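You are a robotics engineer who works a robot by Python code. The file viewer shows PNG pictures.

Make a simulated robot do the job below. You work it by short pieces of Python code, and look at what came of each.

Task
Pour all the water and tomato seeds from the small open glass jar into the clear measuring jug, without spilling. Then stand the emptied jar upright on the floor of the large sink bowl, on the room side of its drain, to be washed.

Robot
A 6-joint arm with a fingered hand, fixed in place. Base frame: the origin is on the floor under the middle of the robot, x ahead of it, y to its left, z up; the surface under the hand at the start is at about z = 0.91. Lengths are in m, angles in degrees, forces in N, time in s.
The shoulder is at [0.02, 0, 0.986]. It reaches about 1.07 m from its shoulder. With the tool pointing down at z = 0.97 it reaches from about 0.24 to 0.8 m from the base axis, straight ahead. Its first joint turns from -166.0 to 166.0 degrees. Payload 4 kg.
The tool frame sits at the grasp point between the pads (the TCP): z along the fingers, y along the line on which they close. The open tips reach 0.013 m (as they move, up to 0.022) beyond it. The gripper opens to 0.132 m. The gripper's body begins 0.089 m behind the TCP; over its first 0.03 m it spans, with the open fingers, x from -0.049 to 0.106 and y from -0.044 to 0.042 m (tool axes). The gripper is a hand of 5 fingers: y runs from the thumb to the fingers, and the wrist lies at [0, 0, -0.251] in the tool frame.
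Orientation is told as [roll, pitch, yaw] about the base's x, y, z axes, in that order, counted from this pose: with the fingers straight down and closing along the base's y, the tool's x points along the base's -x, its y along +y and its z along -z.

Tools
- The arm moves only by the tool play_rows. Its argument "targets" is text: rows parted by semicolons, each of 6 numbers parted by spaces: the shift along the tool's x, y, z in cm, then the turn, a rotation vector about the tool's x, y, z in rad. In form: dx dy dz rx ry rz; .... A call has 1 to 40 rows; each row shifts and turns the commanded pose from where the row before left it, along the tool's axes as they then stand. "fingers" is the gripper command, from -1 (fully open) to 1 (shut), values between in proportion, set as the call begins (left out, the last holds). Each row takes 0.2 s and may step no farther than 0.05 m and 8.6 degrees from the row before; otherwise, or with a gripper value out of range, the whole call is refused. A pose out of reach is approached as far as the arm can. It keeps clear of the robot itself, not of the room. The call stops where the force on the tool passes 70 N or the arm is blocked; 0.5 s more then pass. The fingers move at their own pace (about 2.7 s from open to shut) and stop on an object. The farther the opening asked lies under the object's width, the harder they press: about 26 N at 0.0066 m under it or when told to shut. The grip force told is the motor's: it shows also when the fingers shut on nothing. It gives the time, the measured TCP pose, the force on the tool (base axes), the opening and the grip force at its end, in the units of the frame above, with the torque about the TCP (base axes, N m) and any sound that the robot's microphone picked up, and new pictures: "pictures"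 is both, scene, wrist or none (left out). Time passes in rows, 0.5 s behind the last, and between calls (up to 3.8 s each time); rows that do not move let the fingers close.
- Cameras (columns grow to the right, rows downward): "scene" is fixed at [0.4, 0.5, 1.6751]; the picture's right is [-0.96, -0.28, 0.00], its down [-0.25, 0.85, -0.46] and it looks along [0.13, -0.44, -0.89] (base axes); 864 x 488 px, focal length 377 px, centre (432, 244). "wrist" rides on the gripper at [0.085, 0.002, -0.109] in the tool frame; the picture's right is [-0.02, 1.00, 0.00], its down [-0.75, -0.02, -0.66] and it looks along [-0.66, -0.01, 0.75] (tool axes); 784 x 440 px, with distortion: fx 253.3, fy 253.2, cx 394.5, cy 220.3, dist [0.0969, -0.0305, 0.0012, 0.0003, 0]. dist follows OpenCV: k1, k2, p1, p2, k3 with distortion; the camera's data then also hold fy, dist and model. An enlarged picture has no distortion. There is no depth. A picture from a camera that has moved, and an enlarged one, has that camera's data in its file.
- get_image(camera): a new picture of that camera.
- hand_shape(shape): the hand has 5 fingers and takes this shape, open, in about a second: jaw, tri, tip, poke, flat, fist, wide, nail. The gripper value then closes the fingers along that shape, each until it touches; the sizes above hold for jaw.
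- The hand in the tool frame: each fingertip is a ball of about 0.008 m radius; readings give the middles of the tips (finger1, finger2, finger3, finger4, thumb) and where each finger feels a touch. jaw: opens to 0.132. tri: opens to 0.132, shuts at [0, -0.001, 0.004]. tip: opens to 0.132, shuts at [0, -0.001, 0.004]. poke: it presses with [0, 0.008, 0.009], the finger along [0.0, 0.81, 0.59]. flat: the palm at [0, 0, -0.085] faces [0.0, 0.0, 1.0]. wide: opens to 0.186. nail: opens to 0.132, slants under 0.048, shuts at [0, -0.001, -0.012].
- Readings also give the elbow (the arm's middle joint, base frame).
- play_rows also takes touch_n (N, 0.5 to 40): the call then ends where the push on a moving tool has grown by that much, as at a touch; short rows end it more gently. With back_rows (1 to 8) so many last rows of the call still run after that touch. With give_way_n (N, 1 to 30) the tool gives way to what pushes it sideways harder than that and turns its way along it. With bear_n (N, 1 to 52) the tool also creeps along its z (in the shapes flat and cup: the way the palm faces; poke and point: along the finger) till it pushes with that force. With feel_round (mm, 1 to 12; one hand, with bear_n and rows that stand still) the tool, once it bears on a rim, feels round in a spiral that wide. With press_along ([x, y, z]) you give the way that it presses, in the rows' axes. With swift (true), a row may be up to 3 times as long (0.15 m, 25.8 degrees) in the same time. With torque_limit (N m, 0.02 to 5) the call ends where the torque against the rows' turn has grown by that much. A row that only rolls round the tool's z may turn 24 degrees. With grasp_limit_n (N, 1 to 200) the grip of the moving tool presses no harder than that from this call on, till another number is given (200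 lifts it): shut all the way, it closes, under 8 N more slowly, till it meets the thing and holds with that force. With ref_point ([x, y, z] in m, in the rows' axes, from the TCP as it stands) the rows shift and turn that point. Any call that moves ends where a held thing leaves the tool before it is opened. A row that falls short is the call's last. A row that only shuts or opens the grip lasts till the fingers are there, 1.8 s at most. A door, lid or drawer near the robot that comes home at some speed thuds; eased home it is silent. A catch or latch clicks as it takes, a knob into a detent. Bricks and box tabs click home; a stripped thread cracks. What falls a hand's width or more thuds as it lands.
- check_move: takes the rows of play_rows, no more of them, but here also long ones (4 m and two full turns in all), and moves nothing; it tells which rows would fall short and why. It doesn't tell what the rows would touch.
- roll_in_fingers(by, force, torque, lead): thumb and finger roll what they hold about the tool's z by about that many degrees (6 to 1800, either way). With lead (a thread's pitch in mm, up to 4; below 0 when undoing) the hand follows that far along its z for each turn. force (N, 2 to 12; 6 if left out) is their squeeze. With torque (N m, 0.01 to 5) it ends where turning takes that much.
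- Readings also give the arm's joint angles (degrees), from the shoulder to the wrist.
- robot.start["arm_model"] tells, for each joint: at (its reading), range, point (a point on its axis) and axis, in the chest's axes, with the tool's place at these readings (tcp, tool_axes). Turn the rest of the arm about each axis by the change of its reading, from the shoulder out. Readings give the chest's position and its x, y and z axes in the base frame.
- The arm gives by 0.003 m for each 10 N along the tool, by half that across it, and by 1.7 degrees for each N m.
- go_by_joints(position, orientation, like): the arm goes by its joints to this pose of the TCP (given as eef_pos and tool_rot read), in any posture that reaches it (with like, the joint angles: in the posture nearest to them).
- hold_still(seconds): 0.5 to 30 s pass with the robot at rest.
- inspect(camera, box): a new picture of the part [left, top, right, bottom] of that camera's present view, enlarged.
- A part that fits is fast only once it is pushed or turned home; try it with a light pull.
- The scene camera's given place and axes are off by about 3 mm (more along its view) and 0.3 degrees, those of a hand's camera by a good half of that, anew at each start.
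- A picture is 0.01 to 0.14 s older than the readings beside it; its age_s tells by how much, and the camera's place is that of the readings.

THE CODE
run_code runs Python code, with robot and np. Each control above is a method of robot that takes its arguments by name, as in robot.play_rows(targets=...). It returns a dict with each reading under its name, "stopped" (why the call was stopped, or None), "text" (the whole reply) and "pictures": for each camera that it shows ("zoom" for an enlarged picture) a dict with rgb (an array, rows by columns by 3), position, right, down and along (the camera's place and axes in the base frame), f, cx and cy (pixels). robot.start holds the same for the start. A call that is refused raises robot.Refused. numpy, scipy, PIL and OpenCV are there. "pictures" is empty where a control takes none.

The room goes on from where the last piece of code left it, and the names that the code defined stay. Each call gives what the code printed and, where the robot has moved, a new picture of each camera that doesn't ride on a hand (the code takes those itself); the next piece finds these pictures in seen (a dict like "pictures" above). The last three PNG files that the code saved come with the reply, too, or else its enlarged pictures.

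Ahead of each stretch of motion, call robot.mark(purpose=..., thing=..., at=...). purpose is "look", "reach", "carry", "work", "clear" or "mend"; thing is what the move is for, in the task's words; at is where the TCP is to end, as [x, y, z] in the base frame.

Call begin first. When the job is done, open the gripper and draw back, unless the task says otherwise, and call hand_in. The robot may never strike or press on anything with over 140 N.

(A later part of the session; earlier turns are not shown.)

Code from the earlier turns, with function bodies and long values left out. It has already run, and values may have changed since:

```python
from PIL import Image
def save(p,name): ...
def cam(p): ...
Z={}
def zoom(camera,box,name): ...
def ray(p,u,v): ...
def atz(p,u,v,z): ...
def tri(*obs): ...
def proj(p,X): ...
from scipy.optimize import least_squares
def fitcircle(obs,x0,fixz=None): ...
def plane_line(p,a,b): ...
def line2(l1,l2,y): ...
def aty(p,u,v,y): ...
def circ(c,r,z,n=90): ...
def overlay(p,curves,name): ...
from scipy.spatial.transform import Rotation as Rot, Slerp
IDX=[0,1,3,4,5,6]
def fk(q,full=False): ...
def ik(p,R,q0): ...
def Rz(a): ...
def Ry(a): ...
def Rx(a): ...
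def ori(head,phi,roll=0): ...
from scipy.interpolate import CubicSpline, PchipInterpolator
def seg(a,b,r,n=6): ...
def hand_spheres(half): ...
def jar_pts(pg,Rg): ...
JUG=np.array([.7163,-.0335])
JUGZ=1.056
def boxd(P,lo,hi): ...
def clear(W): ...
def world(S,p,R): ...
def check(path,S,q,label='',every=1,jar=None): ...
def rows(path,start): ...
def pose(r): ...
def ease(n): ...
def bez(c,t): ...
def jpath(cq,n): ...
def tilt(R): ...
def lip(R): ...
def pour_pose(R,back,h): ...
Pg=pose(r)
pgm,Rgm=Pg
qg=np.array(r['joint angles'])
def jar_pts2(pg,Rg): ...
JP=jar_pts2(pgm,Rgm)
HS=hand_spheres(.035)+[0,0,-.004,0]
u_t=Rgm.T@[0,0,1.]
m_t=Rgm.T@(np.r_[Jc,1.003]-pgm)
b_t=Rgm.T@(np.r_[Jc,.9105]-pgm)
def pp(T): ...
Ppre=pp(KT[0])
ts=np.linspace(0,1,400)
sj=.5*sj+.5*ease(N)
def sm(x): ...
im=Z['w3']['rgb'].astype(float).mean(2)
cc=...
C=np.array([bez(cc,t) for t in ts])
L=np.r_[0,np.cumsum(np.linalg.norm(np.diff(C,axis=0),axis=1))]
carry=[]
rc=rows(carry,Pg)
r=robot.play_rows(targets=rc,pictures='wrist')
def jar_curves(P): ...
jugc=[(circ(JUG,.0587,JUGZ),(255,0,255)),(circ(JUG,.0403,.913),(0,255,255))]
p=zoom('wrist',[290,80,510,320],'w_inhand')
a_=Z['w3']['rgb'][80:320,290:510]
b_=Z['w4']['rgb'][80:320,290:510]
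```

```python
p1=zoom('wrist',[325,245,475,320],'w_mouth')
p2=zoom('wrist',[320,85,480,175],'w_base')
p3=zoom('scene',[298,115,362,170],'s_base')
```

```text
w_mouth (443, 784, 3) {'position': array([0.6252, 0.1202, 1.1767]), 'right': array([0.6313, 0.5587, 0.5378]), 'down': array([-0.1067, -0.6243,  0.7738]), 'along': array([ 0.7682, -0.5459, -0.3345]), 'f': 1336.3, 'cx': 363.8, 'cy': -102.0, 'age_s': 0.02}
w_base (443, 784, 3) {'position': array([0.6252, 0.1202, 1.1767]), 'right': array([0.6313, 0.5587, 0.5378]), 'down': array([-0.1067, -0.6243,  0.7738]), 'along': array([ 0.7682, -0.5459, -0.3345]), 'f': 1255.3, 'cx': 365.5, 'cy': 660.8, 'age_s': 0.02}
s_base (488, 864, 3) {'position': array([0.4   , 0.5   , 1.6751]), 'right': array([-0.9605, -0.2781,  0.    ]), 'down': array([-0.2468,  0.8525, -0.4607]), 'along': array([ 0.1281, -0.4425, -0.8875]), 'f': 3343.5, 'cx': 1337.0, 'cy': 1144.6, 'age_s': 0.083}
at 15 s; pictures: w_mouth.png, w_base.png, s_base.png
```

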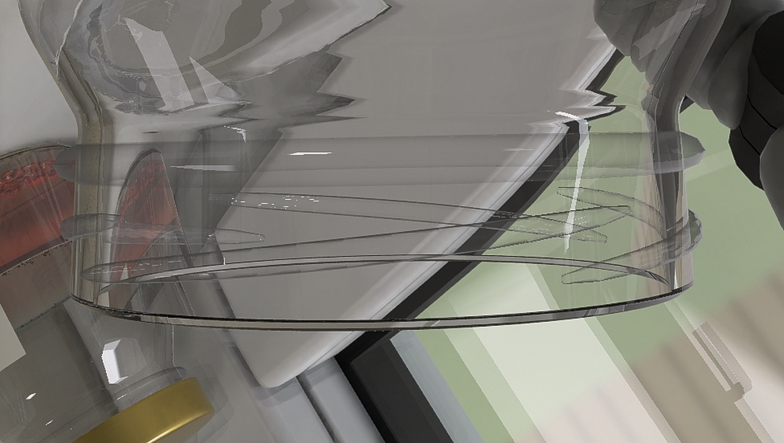

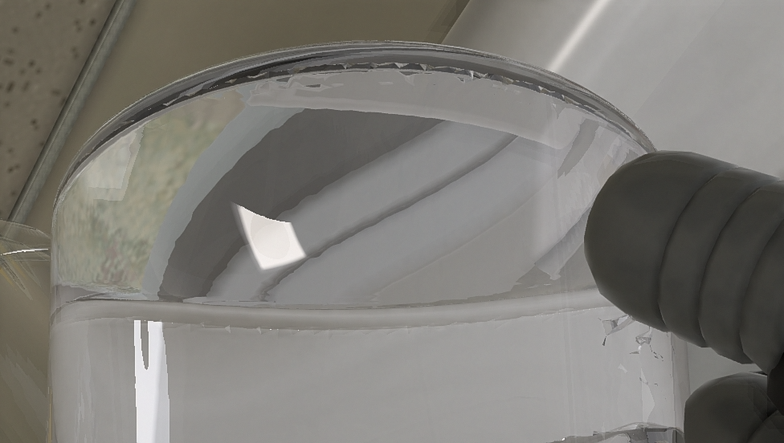

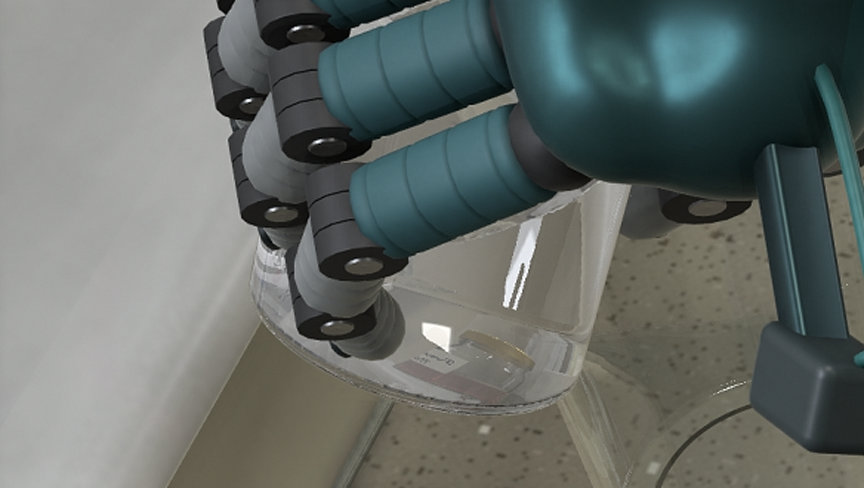

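```python
def basis(u):
    a=np.cross(u,[0,1,0]);a/=np.linalg.norm(a);return a,np.cross(u,a)
def ring(c,u,rad,n=360):
    a,b=basis(u);t=np.linspace(0,2*np.pi,n);return c+rad*(np.outer(np.cos(t),a)+np.outer(np.sin(t),b))
def pd(uv,C):
    uv=np.array(uv,float);A_,B_=C[:-1],C[1:];D=B_-A_;t=np.clip(((uv-A_)*D).sum(1)/(D*D).sum(1),0,1);return np.linalg.norm(A_+D*t[:,None]-uv,axis=1).min()
def fitjar(P,mouth,base,sides,H=.0925,rm=.0305,rb=.0345,x0=None):
    p,R=P
    def unpack(x):
        u=np.array([-np.sin(x[3])*np.cos(x[4]),np.sin(x[4]),-np.cos(x[3])*np.cos(x[4])]);return x[:3],u
    def res(x):
        m,u=unpack(x);o=[]
        for cam_,pts in mouth:
            C=proj(cam_,ring(m,u,rm)@R.T+p);o+=[pd(q,C)/cam_['f']*150 for q in pts]
        for cam_,pts in base:
            C=proj(cam_,ring(m-u*(H-.001),u,rb)@R.T+p);o+=[pd(q,C)/cam_['f']*150 for q in pts]
        for cam_,pts in sides:
            for q in pts:
                oo,d=ray(cam_,*q);n=np.cross(d,R@u);n/=np.linalg.norm(n);o.append((abs((R@m+p-oo)@n)-.0363)*1000)
        return o
    o=least_squares(res,np.r_[m_t,.75,0] if x0 is None else x0,x_scale=[.001]*3+[.01]*2);m,u=unpack(o.x)
    print('mouth',m.round(4),'angle',np.degrees(o.x[3:]).round(1),'res mm',np.abs(o.fun).max().round(2),np.sqrt(np.mean(o.fun**2)).round(2));return m,u
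print('before',m_t.round(4),u_t.round(3))
# same fit on the picture taken at the grasp, as a reference
w3p=lambda x,y:(290+x/3-.33,80+y/3-.33)
fitjar(Pg,[(Z['w3'],[w3p(*q) for q in [(147,658),(200,679),(320,690),(430,680),(492,656)]])],[(Z['w3'],[w3p(*q) for q in [(130,103),(200,62),(310,44),(420,60),(480,90)]])],[(Z['w3'],[w3p(*q) for q in [(111,160),(112,400),(515,230),(518,420)]])])
Pn=pose(r)
m2,u2=fitjar(Pn,[(p1,[(71,295),(110,314),(200,326),(385,331),(550,319),(660,301),(694,284),(300,257),(400,255),(500,257)])],[(p2,[(75,165),(140,102),(250,56),(370,41),(480,52),(580,88),(640,130)])],[(p2,[(50,260),(48,420),(688,360)]),(Z['w_inhand'],[(259,280),(511,270)])])
print('tilt now',np.degrees(np.arccos((Pn[1]@u2)[2])))
```

```text
before [-0.0374  0.0009 -0.0329] [-0.706  0.001 -0.708]
mouth [-0.0373  0.0019 -0.031 ] angle [44.7  0.3] res mm 0.44 0.22
mouth [-0.0332  0.0012 -0.0324] angle [39.   0.5] res mm 0.67 0.22
tilt now 33.9457560752249
at 15 s; pictures: none, as the robot has not moved
```

```python
h=robot.hold_still(seconds=2);print(h['text'])
p1b=zoom('wrist',[325,245,475,320],'w_mouth_b')
Image.fromarray(np.vstack([p1['rgb'][200:380],p1b['rgb'][200:380]])).save('cmp.png')
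for pic in (p1,p1b):
    g=pic['rgb'].astype(float).mean(2)
    print([int(np.argmin(g[300:340,u-3:u+4].mean(1)))+300 for u in (200,300,450,550)])
```

```text
clock: 16.7
eef_pos: [0.7312, 0.0501, 1.1249]
tool_rot: [34.9, -21.7, -61.8]
force: [0.0, -0.9, -3.6]
mean force: [0.01, 0.03, -3.44]
torque: [-0.03, 0.03, -0.01]
opening: 0.0606
gripper_force: 25.7
shape: jaw
fingertips: [[0.0351, 0.0296, 0.005], [0.0116, 0.0399, 0.0045], [-0.0119, 0.0419, 0.0054], [-0.0352, 0.0361, 0.0051], [0.0006, -0.0429, 0.0027]]
touch: [[0.0297, 0.026, 0.0106], [0.0106, 0.0336, 0.006], [-0.0113, 0.0364, 0.0048], [-0.0321, 0.0311, 0.0032], [-0.0013, -0.0364, 0.0041]]
joint angles: [-5.8, 21.0, 0.0, 88.2, 4.2, 30.4, -32.9]
elbow: [0.221, 0.022, 1.3962]
chest position: [0.0001, -0.0007, 0.9865]
chest axes: [[1.0, 0.0, -0.0001], [0.0, 1.0, 0.0], [0.0001, 0.0, 1.0]]
w_mouth_b (443, 784, 3) {'position': array([0.6252, 0.1202, 1.1767]), 'right': array([0.6313, 0.5588, 0.5377]), 'down': array([-0.1066, -0.6242,  0.7739]), 'along': array([ 0.7682, -0.5459, -0.3346]), 'f': 1336.3, 'cx': 363.8, 'cy': -102.0, 'age_s': 0.026}
[318, 321, 319, 312]
[318, 321, 319, 312]
at 17 s; pictures: scene, w_mouth_b.png, cmp.png
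```

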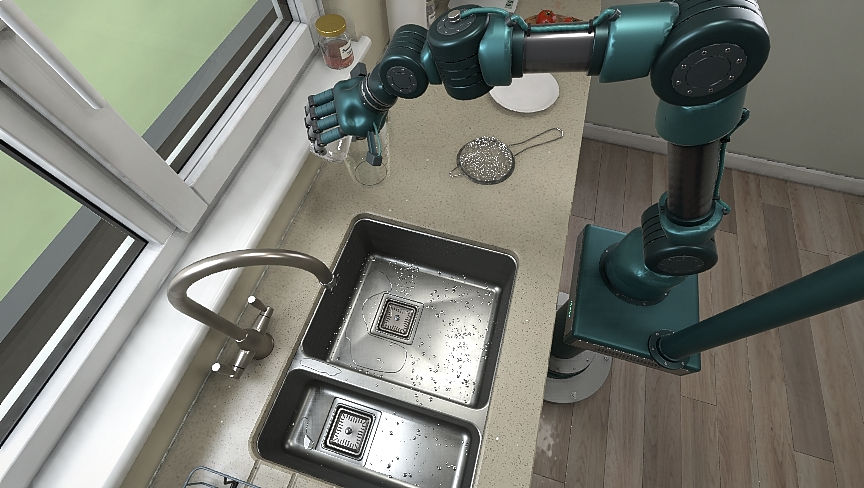

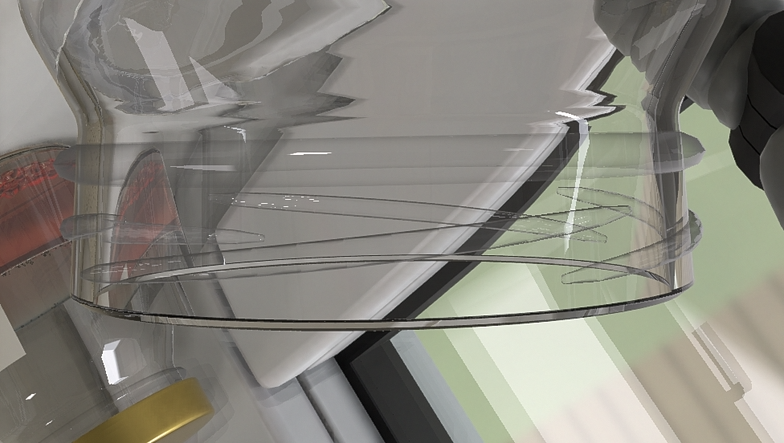

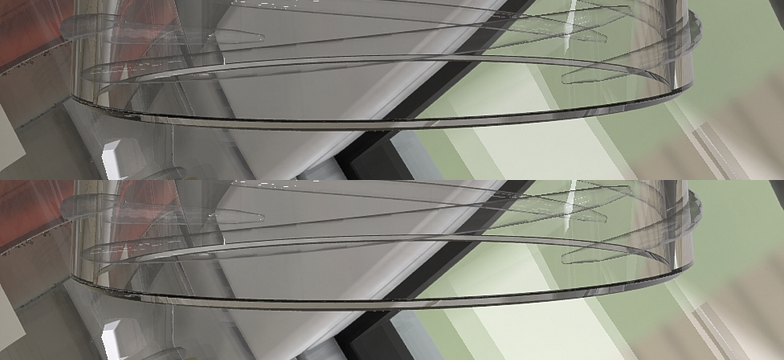

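```python
def setjar(m,u):
    global m_t,u_t,b_t,JP
    m_t=np.array(m);u_t=np.array(u);b_t=m_t-u_t*.0925
    P=np.vstack([ring(b_t+u_t*hh,u_t,rr,24) for rr,hh in [(.0355,.0005),(.0365,.02),(.0365,.045),(.0365,.063),(.033,.08),(.031,.0925)]]);JP=np.c_[P,np.zeros(len(P))]
setjar(m2+[0,-.0005,-.0012],u2)
Pn=pose(h);qn=np.array(h['joint angles'])
for phi,ro in [(40,55),(40,72),(40,92),(41,108),(44,125),(48,145),(54,162),(64,175),(76,180),(87,180),(97,180)]:
    R=ori(0,phi,ro);l,d=lip(R);out=[]
    for back in (.03,.02,.01,0):
        for hh in np.arange(0.005,.12,.0025):
            p,_=pour_pose(R,back,hh)
            if min(clear(world(HS,p,R))['jug'],clear(world(JP,p,R))['jug'])>.012:break
        out.append(round(float(hh),3))
    W=world(HS,*pour_pose(R,.02,.03));L_=np.r_[JUG,JUGZ+.03]-.02*d
    st=np.array([L_+d*v*t+[0,0,-4.9*t*t] for v in (0,.3) for t in np.linspace(0,.12,10)])
    print(phi,ro,'tilt',round(tilt(R)),'az',round(np.degrees(np.arctan2(d[1],d[0]))),'min lip h',out,'hand-stream',round((np.linalg.norm(W[:,None,:3]-st,axis=2).min(1)-W[:,3]).min(),3))
l,d=lip(Pn[1]);print('lip now',Pn[0]+l-np.r_[JUG,JUGZ],d)
```

```text
40 55 tilt 34 az -113 min lip h [0.09, 0.092, 0.092, 0.092] hand-stream 0.014
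40 72 tilt 43 az -120 min lip h [0.067, 0.075, 0.08, 0.082] hand-stream 0.025
40 92 tilt 54 az -129 min lip h [0.06, 0.057, 0.06, 0.062] hand-stream 0.037
41 108 tilt 62 az -137 min lip h [0.045, 0.047, 0.05, 0.052] hand-stream 0.044
44 125 tilt 72 az -147 min lip h [0.027, 0.035, 0.035, 0.04] hand-stream 0.05
48 145 tilt 82 az -158 min lip h [0.025, 0.025, 0.027, 0.027] hand-stream 0.053
54 162 tilt 91 az -168 min lip h [0.02, 0.02, 0.02, 0.02] hand-stream 0.048
64 175 tilt 103 az -176 min lip h [0.015, 0.015, 0.015, 0.015] hand-stream 0.044
76 180 tilt 115 az -179 min lip h [0.015, 0.015, 0.015, 0.015] hand-stream 0.042
87 180 tilt 126 az -179 min lip h [0.017, 0.015, 0.015, 0.015] hand-stream 0.042
97 180 tilt 136 az -179 min lip h [0.035, 0.022, 0.015, 0.015] hand-stream 0.042
lip now [-0.00169251  0.03389064  0.0904328 ] [-0.39683644 -0.91788934  0.        ]
at 17 s; pictures: none, as the robot has not moved
```

```python
KF=np.array([(40,55,.033,.0905),(40,72,.024,.078),(40,92,.021,.062),(41,108,.020,.051),(44,125,.018,.040),(48,145,.015,.031),(54,162,.012,.026),(64,175,.008,.023),(76,180,.004,.022),(87,180,.001,.022),(97,180,-.002,.023)])
KT=np.array([tilt(ori(0,a,b)) for a,b,_,_ in KF]);PK=PchipInterpolator(KT,KF)
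Tt=PchipInterpolator([0,.3,1.2,5.6,7.5,8.0],[KT[0],KT[0]+2,49,95,131,KT[-1]])
d0=Pn[0]-pp(KT[0])[0];print('start offset',d0)
pourp=[]
for t in np.arange(1,41)*.2:
    p,R=pp(min(float(Tt(t)),KT[-1]));pourp.append((p+d0*(1-sm(t/1.2)),R))
Qp=check(pourp,HS,qn,'pour',jar=JP)
rp=rows(pourp,Pn);ck=robot.check_move(targets=rp);print(ck['text'])
assert 'every row is in reach' in ck['text']
robot.mark(purpose='work',thing='pour the water and tomato seeds into the measuring jug',at=pourp[-1][0].round(3).tolist())
r=robot.play_rows(targets=rp,pictures='wrist');print(r['text'])
print('err',pose(r)[0]-pourp[-1][0],np.degrees(Rot.from_matrix(pose(r)[1]@pourp[-1][1].T).as_rotvec()))
h=robot.hold_still(seconds=2);print(h['mean force'] if 'mean force' in h else h['text'])
Z['w5']=robot.get_image(camera='wrist')['pictures']['wrist'];save(Z['w5'],'w5.png')
p=zoom('wrist',[290,80,510,340],'w_pour')
p=zoom('scene',[300,70,440,200],'s_pour')
```

```text
start offset [-0.01438126  0.00351573  0.00013668]
pour 40 ikerr 0.0 {'sill': (0.057, 21), 'jug': (0.015, 9), 'jar-sill': (0.017, 17), 'jar-wall': (0.054, 18), 'jar-jug': (0.012, 1)}
  max dq [0.5 0.8 0.  3.3 2.3 7.5 6. ] end q [  7.  25.   0. 122. -16. -63.  77.] min [ -6.  20.   0.  82. -16. -63. -31.] max [  7.  26.   0. 122.   4.  32.  86.]
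rows 40 max step cm/deg [0.7  6.13]
every row is in reach
fingertips at the last pose, as now bent (base frame): [[0.724, -0.062, 1.172], [0.727, -0.073, 1.149], [0.73, -0.075, 1.126], [0.732, -0.069, 1.103], [0.726, 0.01, 1.137]]
clock: 25.1
eef_pos: [0.7238, -0.0344, 1.1364]
tool_rot: [179.1, 83.1, -1.4]
force: [-0.6, 0.4, -2.2]
torque: [-0.01, 0.01, 0.03]
opening: 0.0606
gripper_force: 25.9
shape: jaw
fingertips: [[0.0352, 0.0268, 0.0056], [0.0116, 0.0399, 0.0045], [-0.0119, 0.0419, 0.0054], [-0.0352, 0.0361, 0.0051], [0.0004, -0.0421, 0.0032]]
touch: [[0.0294, 0.0268, 0.0117], [0.0114, 0.034, 0.0062], [-0.0112, 0.0357, 0.0052], [-0.032, 0.0307, 0.0032], [-0.0011, -0.0367, 0.0029]]
joint angles: [6.5, 24.7, 0.0, 122.1, -13.5, -63.2, 78.6]
elbow: [0.2459, -0.0235, 1.383]
joints allow a turn about the tool's z of: [90.0, -250.0]
chest position: [0.0001, -0.0007, 0.9865]
chest axes: [[1.0, 0.0, -0.0001], [0.0, 1.0, 0.0], [0.0001, 0.0, 1.0]]
err [ 0.00176347 -0.00135043 -0.00049897] [-0.10767229  0.10132025 -0.5066122 ]
[-0.09, 0.04, -1.55]
w_pour (443, 784, 3) {'position': array([ 0.6048, -0.0344,  1.2076]), 'right': array([-0.0051, -0.9998, -0.0188]), 'down': array([-0.5628,  0.0184, -0.8264]), 'along': array([ 0.8266,  0.0064, -0.5627]), 'f': 441.6, 'cx': 382.8, 'cy': 238.8, 'age_s': 0.027}
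s_pour (488, 864, 3) {'position': array([0.4   , 0.5   , 1.6751]), 'right': array([-0.9605, -0.2781,  0.    ]), 'down': array([-0.2468,  0.8525, -0.4607]), 'along': array([ 0.1281, -0.4425, -0.8875]), 'f': 1414.6, 'cx': 664.7, 'cy': 653.2, 'age_s': 0.057}
at 27 s; pictures: scene, w5.png, w_pour.png, s_pour.png
```

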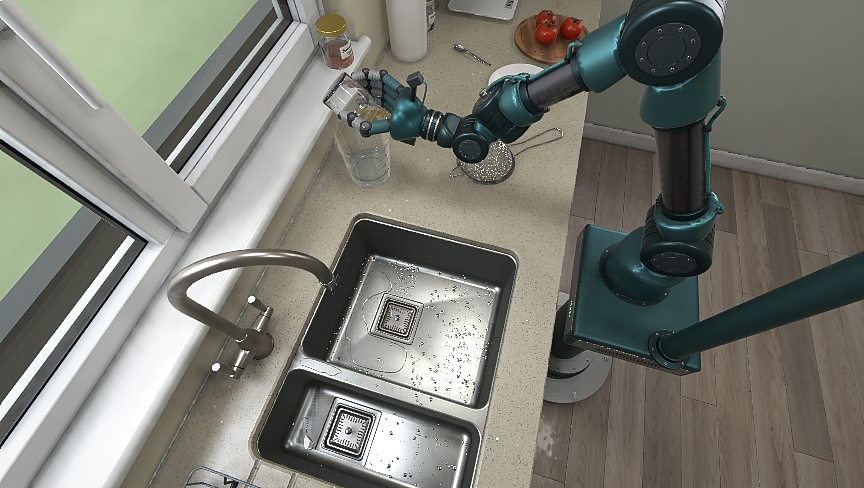

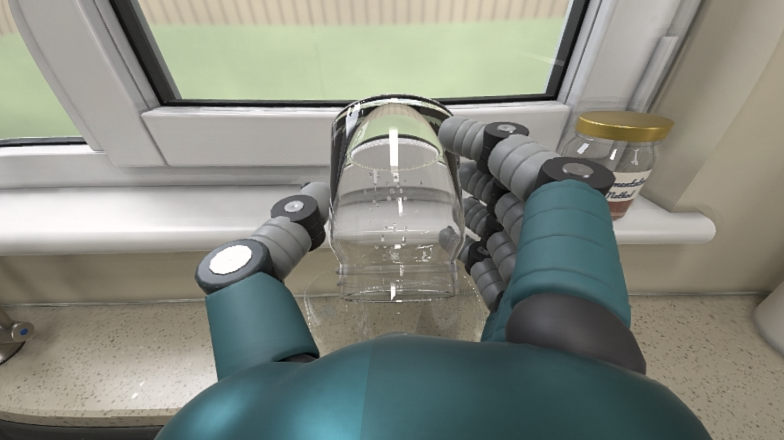

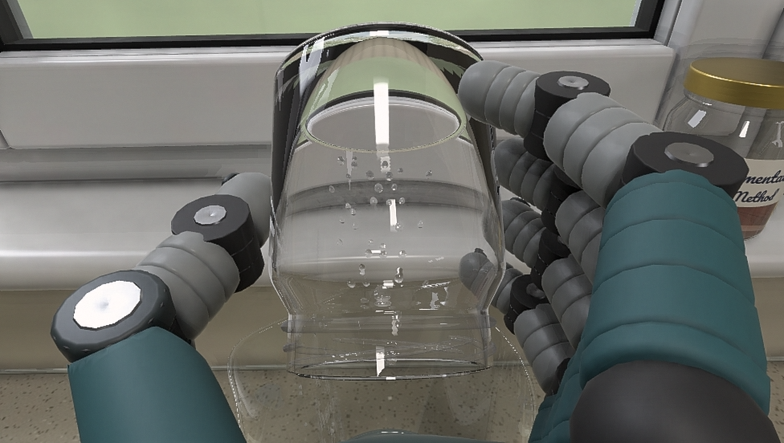

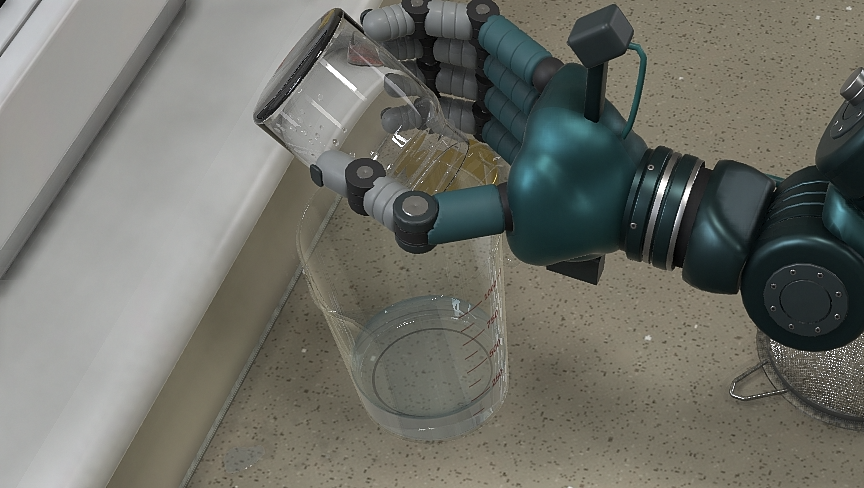

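```python
print(atz(Z['s_pour'],245,460,.911))
zoom('scene',[305,150,405,215],'s_patch')
zoom('wrist',[325,140,470,310],'w_drops')
zoom('scene',[335,135,405,195],'s_jugw')
```

```text
[0.81400977 0.05852269 0.911     ]
s_patch (488, 864, 3) {'position': array([0.4   , 0.5   , 1.6751]), 'right': array([-0.9605, -0.2781,  0.    ]), 'down': array([-0.2468,  0.8525, -0.4607]), 'along': array([ 0.1281, -0.4425, -0.8875]), 'f': 2829.1, 'cx': 1010.1, 'cy': 705.7, 'age_s': 0.057}
w_drops (443, 784, 3) {'position': array([ 0.6048, -0.0344,  1.2076]), 'right': array([-0.0051, -0.9998, -0.0188]), 'down': array([-0.5628,  0.0184, -0.8264]), 'along': array([ 0.8266,  0.0064, -0.5627]), 'f': 667.2, 'cx': 384.3, 'cy': 209.9, 'age_s': 0.027}
s_jugw (488, 864, 3) {'position': array([0.4   , 0.5   , 1.6751]), 'right': array([-0.9605, -0.2781,  0.    ]), 'down': array([-0.2468,  0.8525, -0.4607]), 'along': array([ 0.1281, -0.4425, -0.8875]), 'f': 3064.9, 'cx': 936.3, 'cy': 886.5, 'age_s': 0.057}
at 27 s; pictures: s_patch.png, w_drops.png, s_jugw.png
```

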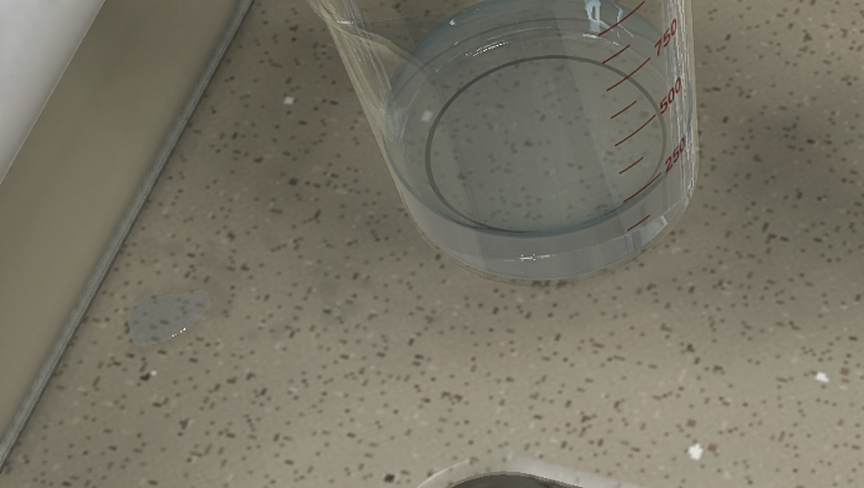

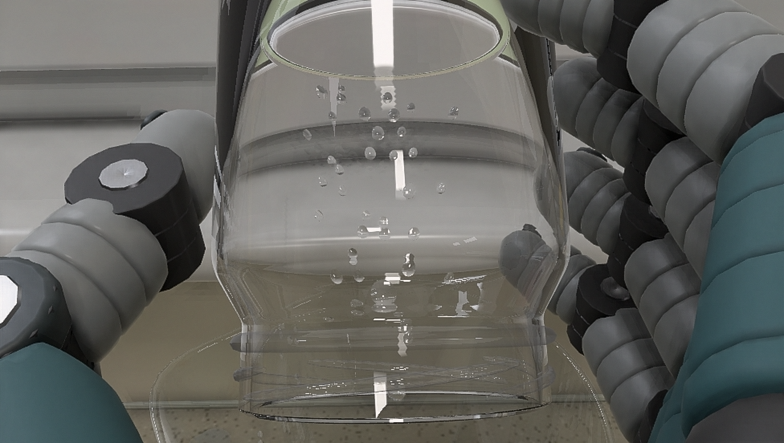

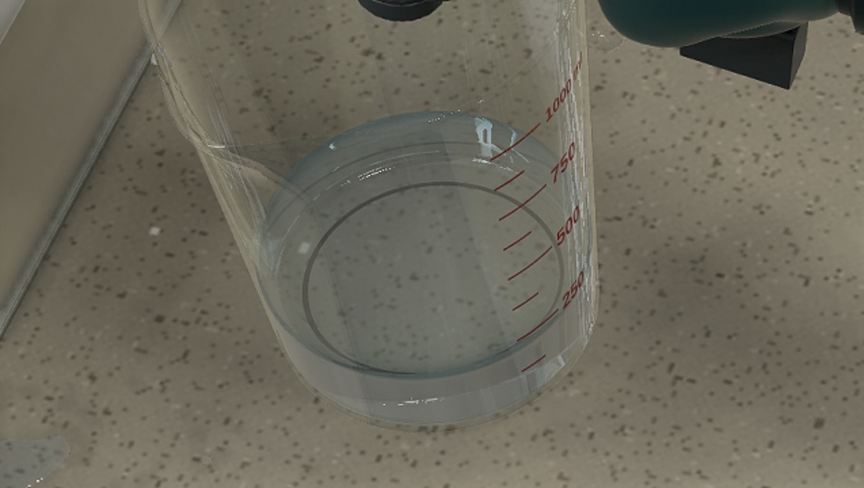

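```python
Pn=pose(r);qn=np.array(r['joint angles'])
print('phi of jar',np.degrees(np.arctan2(-u_t[0],-u_t[2])))
def upright(head):
    R=ori(head,39.);u=R@u_t;ax=np.cross(u,[0,0,1]);return Rot.from_rotvec(ax/np.linalg.norm(ax)*np.arcsin(np.linalg.norm(ax))).as_matrix()@R
def place(head,xy,z):
    R=upright(head);return np.r_[xy,z]-R@b_t,R
SP=np.array([.428,.253])
for hd in (150,160,170,180):
    for z in (.715,.80,.94):
        P=place(hd,SP,z);q,e=ik(*P,[-13,50,0,87,-50,60,160]);pts=fk(q,True)[2]
        W=np.vstack([world(HS,*P),seg(pts[3],pts[4],.05,8),seg(pts[4],pts[5],.058,3)])
        print(hd,z,q.round(0),round(e,1),{k:round(float(v),3) for k,v in clear(W).items() if v<.08})
```

```text
phi of jar 38.988532591682755
150 0.715 [-12.  52.   0. 101. -42.  51. 160.] 0.0 {'top': 0.032, 'floor': 0.009}
150 0.8 [-11.  45.   0.  99. -50.  58. 169.] 0.0 {'top': 0.059}
150 0.94 [-10.  29.   0. 101. -54.  61. 172.] 41.1 {}
160 0.715 [-14.  53.   0.  96. -41.  58. 154.] 0.0 {'top': 0.049, 'floor': 0.009}
160 0.8 [-13.  46.   0.  95. -51.  64. 165.] 0.0 {'top': 0.064}
160 0.94 [-12.  32.   0.  96. -58.  68. 172.] 36.0 {'tap': 0.073}
170 0.715 [-17.  54.   0.  93. -39.  64. 147.] 0.0 {'top': 0.059, 'floor': 0.009}
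170 0.8 [-16.  48.   0.  91. -51.  70. 160.] 0.0 {'tap': 0.07, 'top': 0.07}
170 0.94 [-15.  35.   0.  91. -63.  74. 172.] 33.1 {'tap': 0.046}
180 0.715 [-20.  55.   0.  90. -35.  69. 138.] 0.0 {'top': 0.057, 'floor': 0.009}
180 0.8 [-18.  49.   0.  88. -50.  76. 153.] 0.0 {'tap': 0.049, 'top': 0.077}
180 0.94 [-17.  37.   0.  87. -69.  80. 172.] 31.9 {'tap': 0.018}
at 27 s; pictures: none, as the robot has not moved
```

```python
HD=165
Ppl=place(HD,SP,.745)
def kp(phi,back,hh): return pour_pose(ori(0,phi,180),back,hh)[0]
KS=[0,1,2,3.1,4.3,5.5,6.6]
KP=np.array([np.r_[Pn[0],0,97],np.r_[kp(74,.002,.026),0,74],np.r_[kp(51,.0,.040),0,51],[.675,.035,1.125,-2,29],[.565,.165,1.04,-7,3],[.462,.238,.895,-12,-23],np.r_[Ppl[0],HD-180,-39]])
CS=CubicSpline(KS,KP,bc_type='natural')
dR0=Rot.from_matrix(ori(0,97,180).T@Pn[1]).as_rotvec();dR1=Rot.from_matrix(ori(HD-180,-39,180).T@Ppl[1]).as_rotvec()
def f_(s_):
    v=CS(s_);w=s_/KS[-1];return v[:3],ori(v[3],v[4],180)@Rot.from_rotvec(dR0*(1-w)+dR1*w).as_matrix()
ss=np.linspace(0,KS[-1],400);PP=[f_(x) for x in ss]
L=np.r_[0,np.cumsum([np.hypot(np.linalg.norm(b[0]-a[0]),.25*Rot.from_matrix(a[1].T@b[1]).magnitude()) for a,b in zip(PP[:-1],PP[1:])])]
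N=36;tau=(np.arange(N)+.5)/N;v=sm(tau/.15)*sm((1-tau)/.25)+.02;fr=np.cumsum(v)/v.sum()
tosink=[f_(np.interp(f*L[-1],L,ss)) for f in fr]
Qs=check(tosink,HS,qn,'tosink',jar=JP)
np.set_printoptions(linewidth=160,suppress=True)
print(np.array([np.r_[p,tilt(R),np.hypot(*((p+lip(R)[0])[:2]-JUG)),q[IDX].round(0)] for (p,R),q in zip(tosink[:-1],Qs)]).round(3))
rs=rows(tosink,Pn);ck=robot.check_move(targets=rs);print(ck['text'])
```

```text
tosink 36 ikerr 0.0 {'tap': (0.058, 27), 'sill': (0.071, 7), 'top': (0.066, 26), 'floor': (0.039, 35), 'jug': (0.028, 0), 'jar-sill': (0.044, 8), 'jar-wall': (0.078, 8), 'jar-top': (0.077, 35), 'jar-floor': (0.031, 35), 'jar-jug': (0.015, 13)}
  max dq [ 2.4  3.1  0.   6.5  4.9 12.7  5.1] end q [-15.  51.   0.  94. -43.  63. 154.] min [-19.  18.   0.  88. -43. -63.  79.] max [  6.  51.   0. 122.  10.  67. 154.]
[[  0.724  -0.034   1.136 135.57    0.001   6.     25.    122.    -13.    -63.     79.   ]
 [  0.725  -0.034   1.136 134.085   0.001   6.     24.    122.    -11.    -60.     81.   ]
 [  0.728  -0.033   1.135 130.781   0.001   5.     23.    121.     -9.    -55.     83.   ]
 [  0.733  -0.032   1.135 125.557   0.001   5.     21.    118.     -6.    -46.     85.   ]
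 [  0.74   -0.032   1.133 118.876   0.001   4.     20.    115.     -5.    -34.     86.   ]
 [  0.75   -0.033   1.132 111.765   0.003   4.     19.    110.     -4.    -22.     87.   ]
 [  0.759  -0.035   1.131 104.716   0.007   4.     20.    104.     -4.     -9.     88.   ]
 [  0.766  -0.037   1.13   97.471   0.009   4.     21.     97.     -3.      3.     88.   ]
 [  0.764  -0.033   1.131  90.177   0.      4.     22.     92.     -2.     15.     88.   ]
 [  0.749  -0.023   1.132  83.992   0.02    2.     21.     89.     -1.     25.     89.   ]
 [  0.729  -0.01    1.132  78.977   0.046   1.     20.     88.      1.     32.     90.   ]
 [  0.709   0.006   1.131  74.599   0.074  -1.     19.     88.      2.     38.     91.   ]
 [  0.688   0.023   1.128  70.539   0.102  -4.     19.     88.      4.     42.     92.   ]
 [  0.669   0.041   1.123  66.624   0.13   -6.     18.     88.      6.     47.     93.   ]
 [  0.651   0.061   1.115  62.779   0.157  -9.     18.     88.      8.     50.     94.   ]
 [  0.635   0.081   1.105  58.993   0.183 -11.     19.     88.      9.     54.     96.   ]
 [  0.619   0.101   1.094  55.248   0.208 -13.     19.     88.     10.     57.     99.   ]
 [  0.604   0.12    1.081  51.529   0.233 -15.     20.     88.      9.     60.    102.   ]
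 [  0.589   0.139   1.066  47.821   0.257 -16.     21.     89.      8.     62.    105.   ]
 [  0.574   0.156   1.05   44.114   0.279 -18.     22.     89.      6.     64.    109.   ]
 [  0.559   0.171   1.033  40.404   0.301 -18.     23.     90.      2.     66.    114.   ]
 [  0.543   0.185   1.014  36.693   0.321 -19.     24.     91.     -2.     67.    119.   ]
 [  0.528   0.197   0.994  32.983   0.341 -19.     26.     92.     -6.     67.    124.   ]
 [  0.512   0.208   0.974  29.271   0.359 -19.     28.     93.    -11.     67.    129.   ]
 [  0.497   0.218   0.953  25.552   0.375 -19.     29.     95.    -16.     67.    134.   ]
 [  0.482   0.227   0.931  21.814   0.39  -19.     32.     96.    -21.     67.    138.   ]
 [  0.469   0.234   0.908  18.039   0.404 -19.     34.     97.    -25.     66.    142.   ]
 [  0.457   0.241   0.884  14.234   0.415 -18.     37.     97.    -29.     65.    145.   ]
 [  0.448   0.245   0.861  10.606   0.424 -18.     40.     97.    -33.     64.    148.   ]
 [  0.441   0.248   0.84    7.377   0.428 -17.     43.     97.    -36.     63.    150.   ]
 [  0.437   0.25    0.822   4.71    0.431 -16.     46.     96.    -38.     63.    151.   ]
 [  0.435   0.251   0.809   2.681   0.432 -16.     48.     96.    -40.     63.    153.   ]
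 [  0.434   0.252   0.799   1.292   0.432 -15.     50.     95.    -42.     63.    154.   ]
 [  0.433   0.252   0.794   0.479   0.433 -15.     51.     95.    -43.     63.    154.   ]
 [  0.433   0.252   0.791   0.113   0.433 -15.     51.     94.    -43.     63.    154.   ]]
rows 36 max step cm/deg [2.79 7.29]
every row is in reach
fingertips at the last pose, as now bent (base frame): [[0.447, 0.218, 0.765], [0.426, 0.211, 0.78], [0.408, 0.214, 0.795], [0.392, 0.225, 0.809], [0.439, 0.293, 0.788]]
at 27 s; pictures: scene
```

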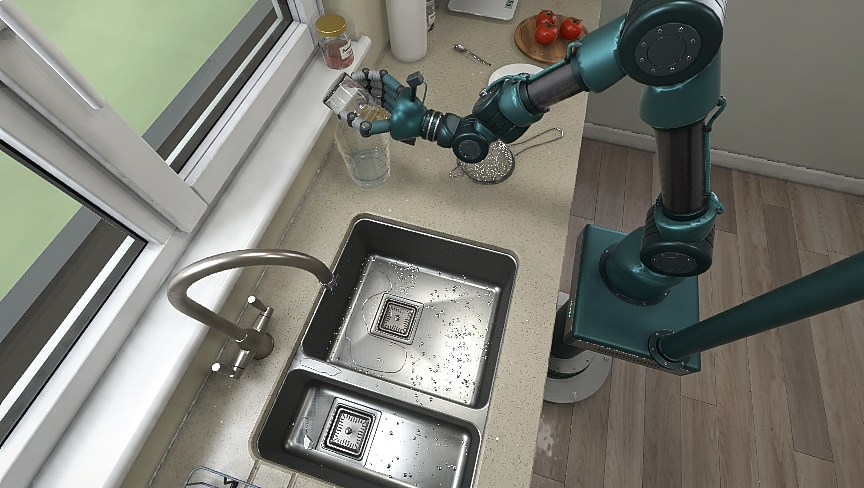

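```python
KP[3,2]=1.138;KP[4,2]=1.047
CS=CubicSpline(KS,KP,bc_type='natural')
PP=[f_(x) for x in ss]
L=np.r_[0,np.cumsum([np.hypot(np.linalg.norm(b[0]-a[0]),.25*Rot.from_matrix(a[1].T@b[1]).magnitude()) for a,b in zip(PP[:-1],PP[1:])])]
tosink=[f_(np.interp(f*L[-1],L,ss)) for f in fr]
Qs=check(tosink,HS,qn,'tosink',jar=JP)
rs=rows(tosink,Pn);ck=robot.check_move(targets=rs);print(ck['text'])
assert 'every row is in reach' in ck['text']
robot.mark(purpose='carry',thing='emptied jar to the floor of the large sink bowl',at=place(HD,SP,.714)[0].round(3).tolist())
r=robot.play_rows(targets=rs,pictures='wrist');print(r['text'])
print('err',pose(r)[0]-tosink[-1][0],np.degrees(Rot.from_matrix(pose(r)[1]@tosink[-1][1].T).as_rotvec()))
Z['w6']=r['pictures']['wrist'];save(Z['w6'],'w6.png')
p1=zoom('wrist',[325,245,475,320],'w_mouth2')
p2=zoom('wrist',[320,85,480,175],'w_base2')
```

```text
tosink 36 ikerr 0.0 {'tap': (0.058, 27), 'sill': (0.07, 7), 'top': (0.066, 26), 'floor': (0.039, 35), 'jug': (0.028, 0), 'jar-sill': (0.044, 8), 'jar-wall': (0.078, 8), 'jar-top': (0.077, 35), 'jar-floor': (0.031, 35), 'jar-jug': (0.022, 0)}
  max dq [ 2.5  3.1  0.   6.5  4.8 12.7  5.1] end q [-15.  51.   0.  94. -43.  63. 154.] min [-19.  18.   0.  86. -43. -63.  79.] max [  6.  51.   0. 122.  10.  68. 154.]
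rows 36 max step cm/deg [2.83 7.32]
every row is in reach
fingertips at the last pose, as now bent (base frame): [[0.446, 0.218, 0.765], [0.426, 0.211, 0.78], [0.407, 0.214, 0.795], [0.392, 0.224, 0.809], [0.439, 0.293, 0.788]]
clock: 34.7
eef_pos: [0.4298, 0.2515, 0.7903]
tool_rot: [0.9, -39.0, 164.7]
force: [0.2, 0.1, -1.6]
torque: [0.01, -0.01, -0.03]
opening: 0.06
gripper_force: 26.9
shape: jaw
fingertips: [[0.0348, 0.027, 0.0053], [0.0116, 0.0399, 0.0045], [-0.0119, 0.0419, 0.0054], [-0.0352, 0.0361, 0.0051], [0.0004, -0.0421, 0.0032]]
touch: [[0.0296, 0.0259, 0.0119], [0.0114, 0.0341, 0.0066], [-0.0111, 0.0368, 0.0053], [-0.0321, 0.0304, 0.0029], [-0.0016, -0.0368, 0.003]]
joint angles: [-15.3, 50.9, 0.0, 95.0, -42.4, 63.0, 153.7]
elbow: [0.3845, 0.102, 1.2421]
joints allow a turn about the tool's z of: [20.0, -320.0]
chest position: [0.0001, -0.0007, 0.9865]
chest axes: [[1.0, 0.0, 0.0], [0.0, 1.0, 0.0], [0.0, 0.0, 1.0]]
err [-0.00279346 -0.00061666 -0.0001814 ] [-0.18648932  0.06494607  0.26630997]
w_mouth2 (443, 784, 3) {'position': array([0.5605, 0.2163, 0.8227]), 'right': array([-0.2675, -0.9632,  0.0256]), 'down': array([-0.1591,  0.0703,  0.9848]), 'along': array([-0.9503,  0.2593, -0.172 ]), 'f': 1336.3, 'cx': 363.8, 'cy': -102.0, 'age_s': 0.018}
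w_base2 (443, 784, 3) {'position': array([0.5605, 0.2163, 0.8227]), 'right': array([-0.2675, -0.9632,  0.0256]), 'down': array([-0.1591,  0.0703,  0.9848]), 'along': array([-0.9503,  0.2593, -0.172 ]), 'f': 1255.3, 'cx': 365.5, 'cy': 660.8, 'age_s': 0.018}
at 35 s; pictures: scene, w6.png, w_mouth2.png, w_base2.png
```

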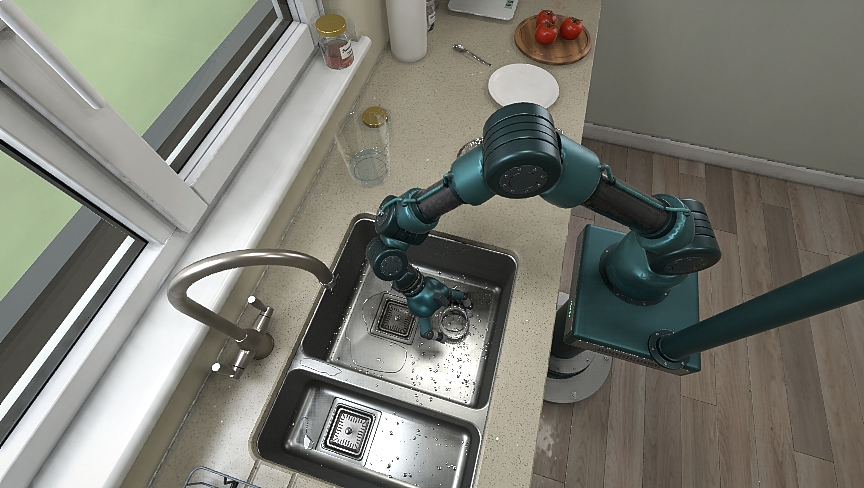

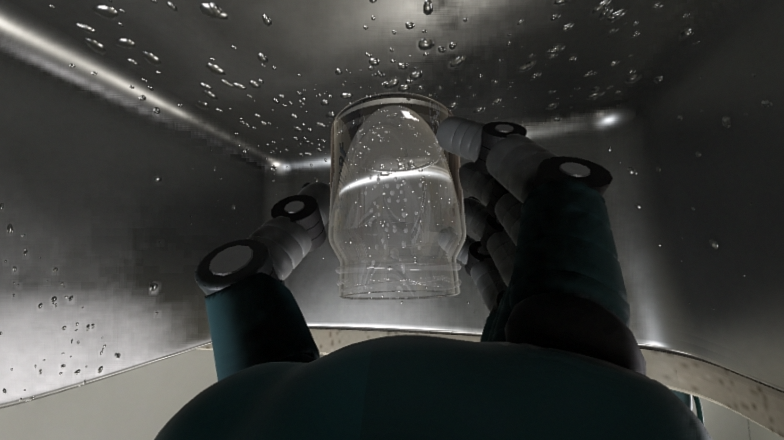

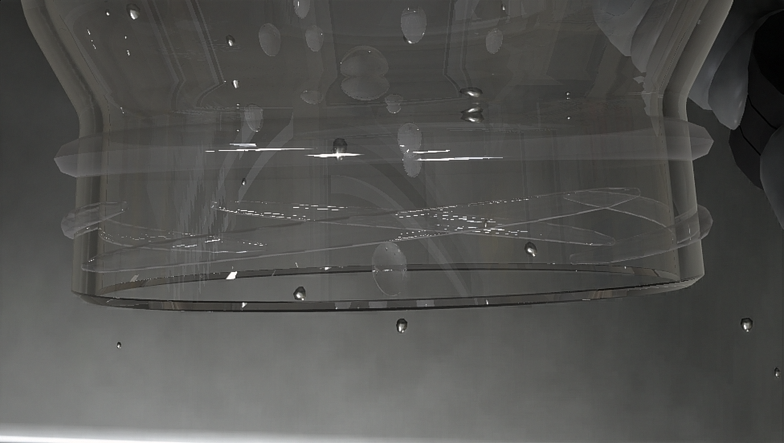

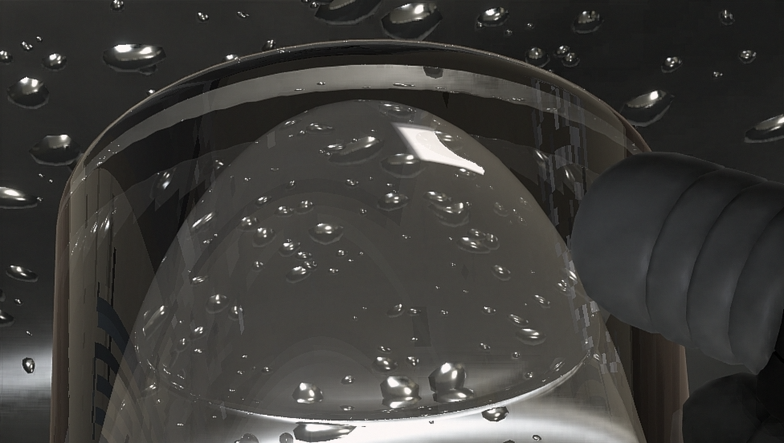

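```python
Pn=pose(r);qn=np.array(r['joint angles'])
m3,u3=fitjar(Pn,[(p1,[(72,292),(110,304),(200,311),(385,311),(550,303),(660,293),(705,276),(330,267),(450,262),(560,263)])],[(p2,[(76,165),(140,103),(250,55),(390,39),(480,49),(580,85),(640,135)])],[(p2,[(55,260),(52,420),(688,380)])],x0=np.r_[m2,.68,0])
setjar(m3+[0,-.0005,-.0012],u3)
print('axis in base',(Pn[1]@u_t).round(3),'tilt',tilt(Pn[1]),'base',(Pn[0]+Pn[1]@b_t).round(4))
# floor height from the two first views: correlate the drop pattern
import scipy.ndimage as ndi
def ortho(p,z,xs,ys):
    X,Y=np.meshgrid(xs,ys);uv=proj(p,np.c_[X.ravel(),Y.ravel(),np.full(X.size,z)])
    g=ndi.map_coordinates(p['rgb'].astype(float).mean(2),[uv[:,1],uv[:,0]],order=1).reshape(X.shape);g=np.abs(g-ndi.gaussian_filter(g,4));g=ndi.gaussian_filter(g,1.5);return (g-g.mean())/g.std()
for xr in ((.35,.39),(.39,.43),(.43,.49)):
    xs=np.arange(*xr,.001);ys=np.arange(.17,.36,.001);best=[]
    for z in np.arange(.70,.735,.001):
        A_=ortho(Z['s_sink'],z,xs,ys)
        for dx in (-.003,-.0015,0,.0015,.003):best.append((float((A_*ortho(Z['w_sink'],z,xs+dx,ys)).mean()),round(z,3),dx))
    print(xr,max(best))
```

```text
mouth [-0.0312  0.0015 -0.0354] angle [36.9  0.8] res mm 0.61 0.21
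axis in base [ 0.036 -0.011  0.999] tilt 2.1295904088246678 base [0.4253 0.2524 0.7459]
(0.35, 0.39) (0.915514041699894, np.float64(0.705), 0)
(0.39, 0.43) (0.9164104123053279, np.float64(0.705), 0)
(0.43, 0.49) (0.9016935606531482, np.float64(0.704), 0)
at 35 s; pictures: none, as the robot has not moved
```

```python
u=Pn[1]@u_t;ax=np.cross(u,[0,0,1]);rv=ax/np.linalg.norm(ax)*np.arcsin(np.linalg.norm(ax))
b0=Pn[0]+Pn[1]@b_t
zs=np.r_[np.arange(b0[2]-.005,.7145,-.005),np.arange(.7125,.696,-.002)]
down=[]
for z in zs:
    R=Rot.from_rotvec(rv*sm((b0[2]-z)/.028)).as_matrix()@Pn[1];down.append((np.r_[b0[:2],z]-R@b_t,R))
Qd=check(down,HS,qn,'down',jar=JP)
rd=rows(down,Pn);ck=robot.check_move(targets=rd);print(ck['text'])
assert 'every row is in reach' in ck['text']
r=robot.play_rows(targets=rd,touch_n=2.5,pictures='wrist');print(r['text'])
P=pose(r);print('base',P[0]+P[1]@b_t,'tilt',tilt(P[1]))
Z['w7']=r['pictures']['wrist'];save(Z['w7'],'w7.png')
p2=zoom('wrist',[300,60,500,175],'w_base3')
```

```text
down 15 ikerr 0.0 {'top': (0.058, 14), 'floor': (-0.009, 14), 'jar-top': (0.074, 2), 'jar-floor': (-0.018, 14)}
  max dq [0.3 0.4 0.  0.5 1.5 0.8 1.2] end q [-17.  54.   0.  97. -34.  57. 146.] min [-17.  51.   0.  95. -42.  57. 146.] max [-15.  54.   0.  97. -34.  62. 153.]
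rows 15 max step cm/deg [0.5  0.56]
every row is in reach
fingertips at the last pose, as now bent (base frame): [[0.446, 0.219, 0.717], [0.425, 0.212, 0.731], [0.405, 0.215, 0.745], [0.389, 0.225, 0.759], [0.437, 0.293, 0.739]]
clock: 37.6
eef_pos: [0.4294, 0.2514, 0.7524]
tool_rot: [0.8, -36.9, 164.7]
force: [0.9, 0.0, 0.2]
torque: [-0.05, -0.05, 0.02]
opening: 0.06
gripper_force: 25.9
shape: jaw
fingertips: [[0.0348, 0.027, 0.0053], [0.0116, 0.0399, 0.0045], [-0.0119, 0.0419, 0.0054], [-0.0352, 0.0361, 0.0051], [0.0004, -0.0421, 0.0032]]
touch: [[0.0295, 0.0258, 0.0134], [0.0109, 0.0334, 0.0059], [-0.0109, 0.0366, 0.0043], [-0.0324, 0.0308, 0.0032], [-0.0006, -0.0361, 0.0023]]
joint angles: [-16.6, 52.8, 0.0, 96.9, -35.3, 58.3, 147.3]
elbow: [0.3913, 0.1077, 1.2292]
joints allow a turn about the tool's z of: [20.0, -320.0]
chest position: [0.0001, -0.0007, 0.9865]
chest axes: [[1.0, 0.0, 0.0], [0.0, 1.0, 0.0], [0.0, 0.0, 1.0]]
stopped in row 12: the force on the tool changed by as much as was asked; the commanded pose now lies on the row's line, as far along as the tool got
base [0.42648105 0.25196879 0.70790162] tilt 0.14950875332273897
w_base3 (443, 784, 3) {'position': array([0.5577, 0.2163, 0.7884]), 'right': array([-0.2698, -0.9626,  0.0253]), 'down': array([-0.1945,  0.0803,  0.9776]), 'along': array([-0.9431,  0.2588, -0.2088]), 'f': 1009.2, 'cx': 371.0, 'cy': 620.7, 'age_s': 0.021}
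at 38 s; pictures: scene, w7.png, w_base3.png
```

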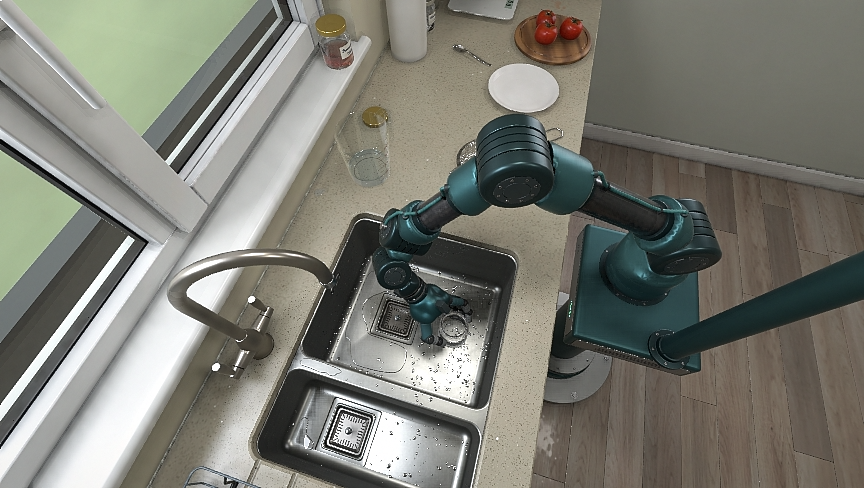

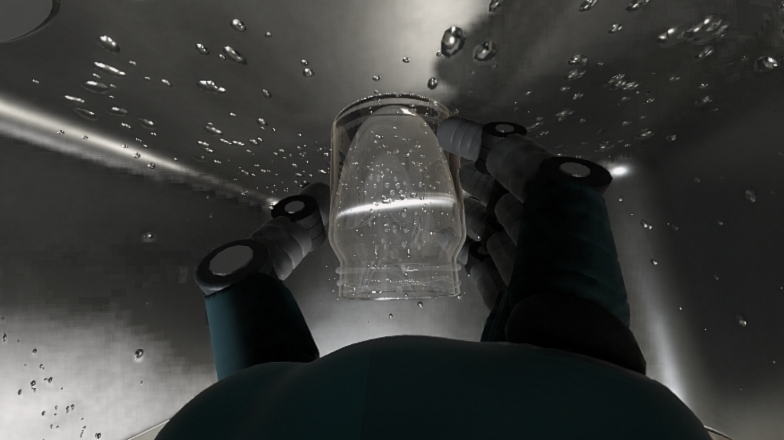

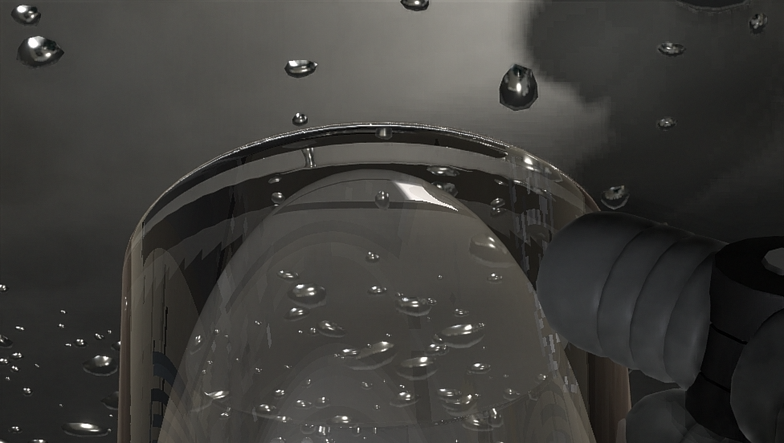

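```python
Pn=pose(r);qn=np.array(r['joint angles']);JS=world(JP,*Pn)[:,:3];bS=Pn[0]+Pn[1]@b_t
Pend=(np.array([.47,.205,1.06]),ori(-2,-2,180))
cc=[Pn[0],Pn[0]+[.035,-.010,.075],[.475,.225,.93],Pend[0]]
sl=Slerp([0,1],Rot.from_matrix([Pn[1],Pend[1]]))
out=[(bez(cc,t),sl(sm((t-.08)/.92)).as_matrix()) for t in ease(16)]
HO=hand_spheres(.066)+[0,0,-.004,0]
Qo=check(out,HO,qn,'out')
def jarclear(W):
    d=np.stack([np.hypot(*(W[:,:2]-bS[:2]).T)-.0365,W[:,2]-bS[2]-.0925],1);return (np.linalg.norm(np.maximum(d,0),axis=1)+np.minimum(d.max(1),0)-W[:,3]).min()
print('jar clearance',np.round([jarclear(world(HO,*P_)) for P_ in out],3))
ck=robot.check_move(targets=rows(out,Pn));print(ck['text'])
assert 'every row is in reach' in ck['text']
robot.mark(purpose='clear',thing='emptied jar standing in the sink',at=Pend[0].tolist())
r=robot.play_rows(targets='0 0 0 0 0 0',fingers=-1,pictures='wrist');print(r['text'])
Z['w8']=r['pictures']['wrist'];save(Z['w8'],'w8.png')
```

```text
out 16 ikerr 0.0 {'tap': (0.064, 7), 'top': (0.044, 7), 'floor': (0.005, 0)}
  max dq [1.6 5.  0.  1.8 6.4 1.9 5.6] end q [-24.  15.   0.  98.  -2.  69. 118.] min [-24.  15.   0.  94. -39.  59. 118.] max [-15.  53.   0. 102.  -2.  69. 151.]
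jar clearance [0.021 0.025 0.028 0.028 0.028 0.035 0.053 0.077 0.105 0.134 0.163 0.189 0.211 0.229 0.24  0.243]
rows 16 max step cm/deg [3.15 5.89]
every row is in reach
fingertips at the last pose, as now bent (base frame): [[0.503, 0.178, 1.054], [0.479, 0.166, 1.055], [0.455, 0.164, 1.056], [0.432, 0.171, 1.056], [0.47, 0.248, 1.057]]
clock: 39.8
eef_pos: [0.4293, 0.2514, 0.7523]
tool_rot: [0.9, -37.0, 164.7]
force: [1.0, 0.3, 0.5]
mean force: [0.03, -0.01, 0.03]
torque: [-0.02, 0.01, 0.05]
opening: 0.1321
gripper_force: 0.1
shape: jaw
fingertips: [[0.0357, 0.0754, 0.006], [0.0118, 0.0738, 0.0057], [-0.0123, 0.0732, 0.0049], [-0.0348, 0.0739, 0.0045], [0.0002, -0.0755, 0.003]]
joint angles: [-16.6, 52.9, 0.0, 96.8, -35.4, 58.4, 147.4]
elbow: [0.3913, 0.1077, 1.2292]
joints allow a turn about the tool's z of: [20.0, -320.0]
chest position: [0.0001, -0.0007, 0.9865]
chest axes: [[1.0, 0.0, 0.0], [0.0, 1.0, 0.0], [0.0, 0.0, 1.0]]
at 40 s; pictures: scene, w8.png
```

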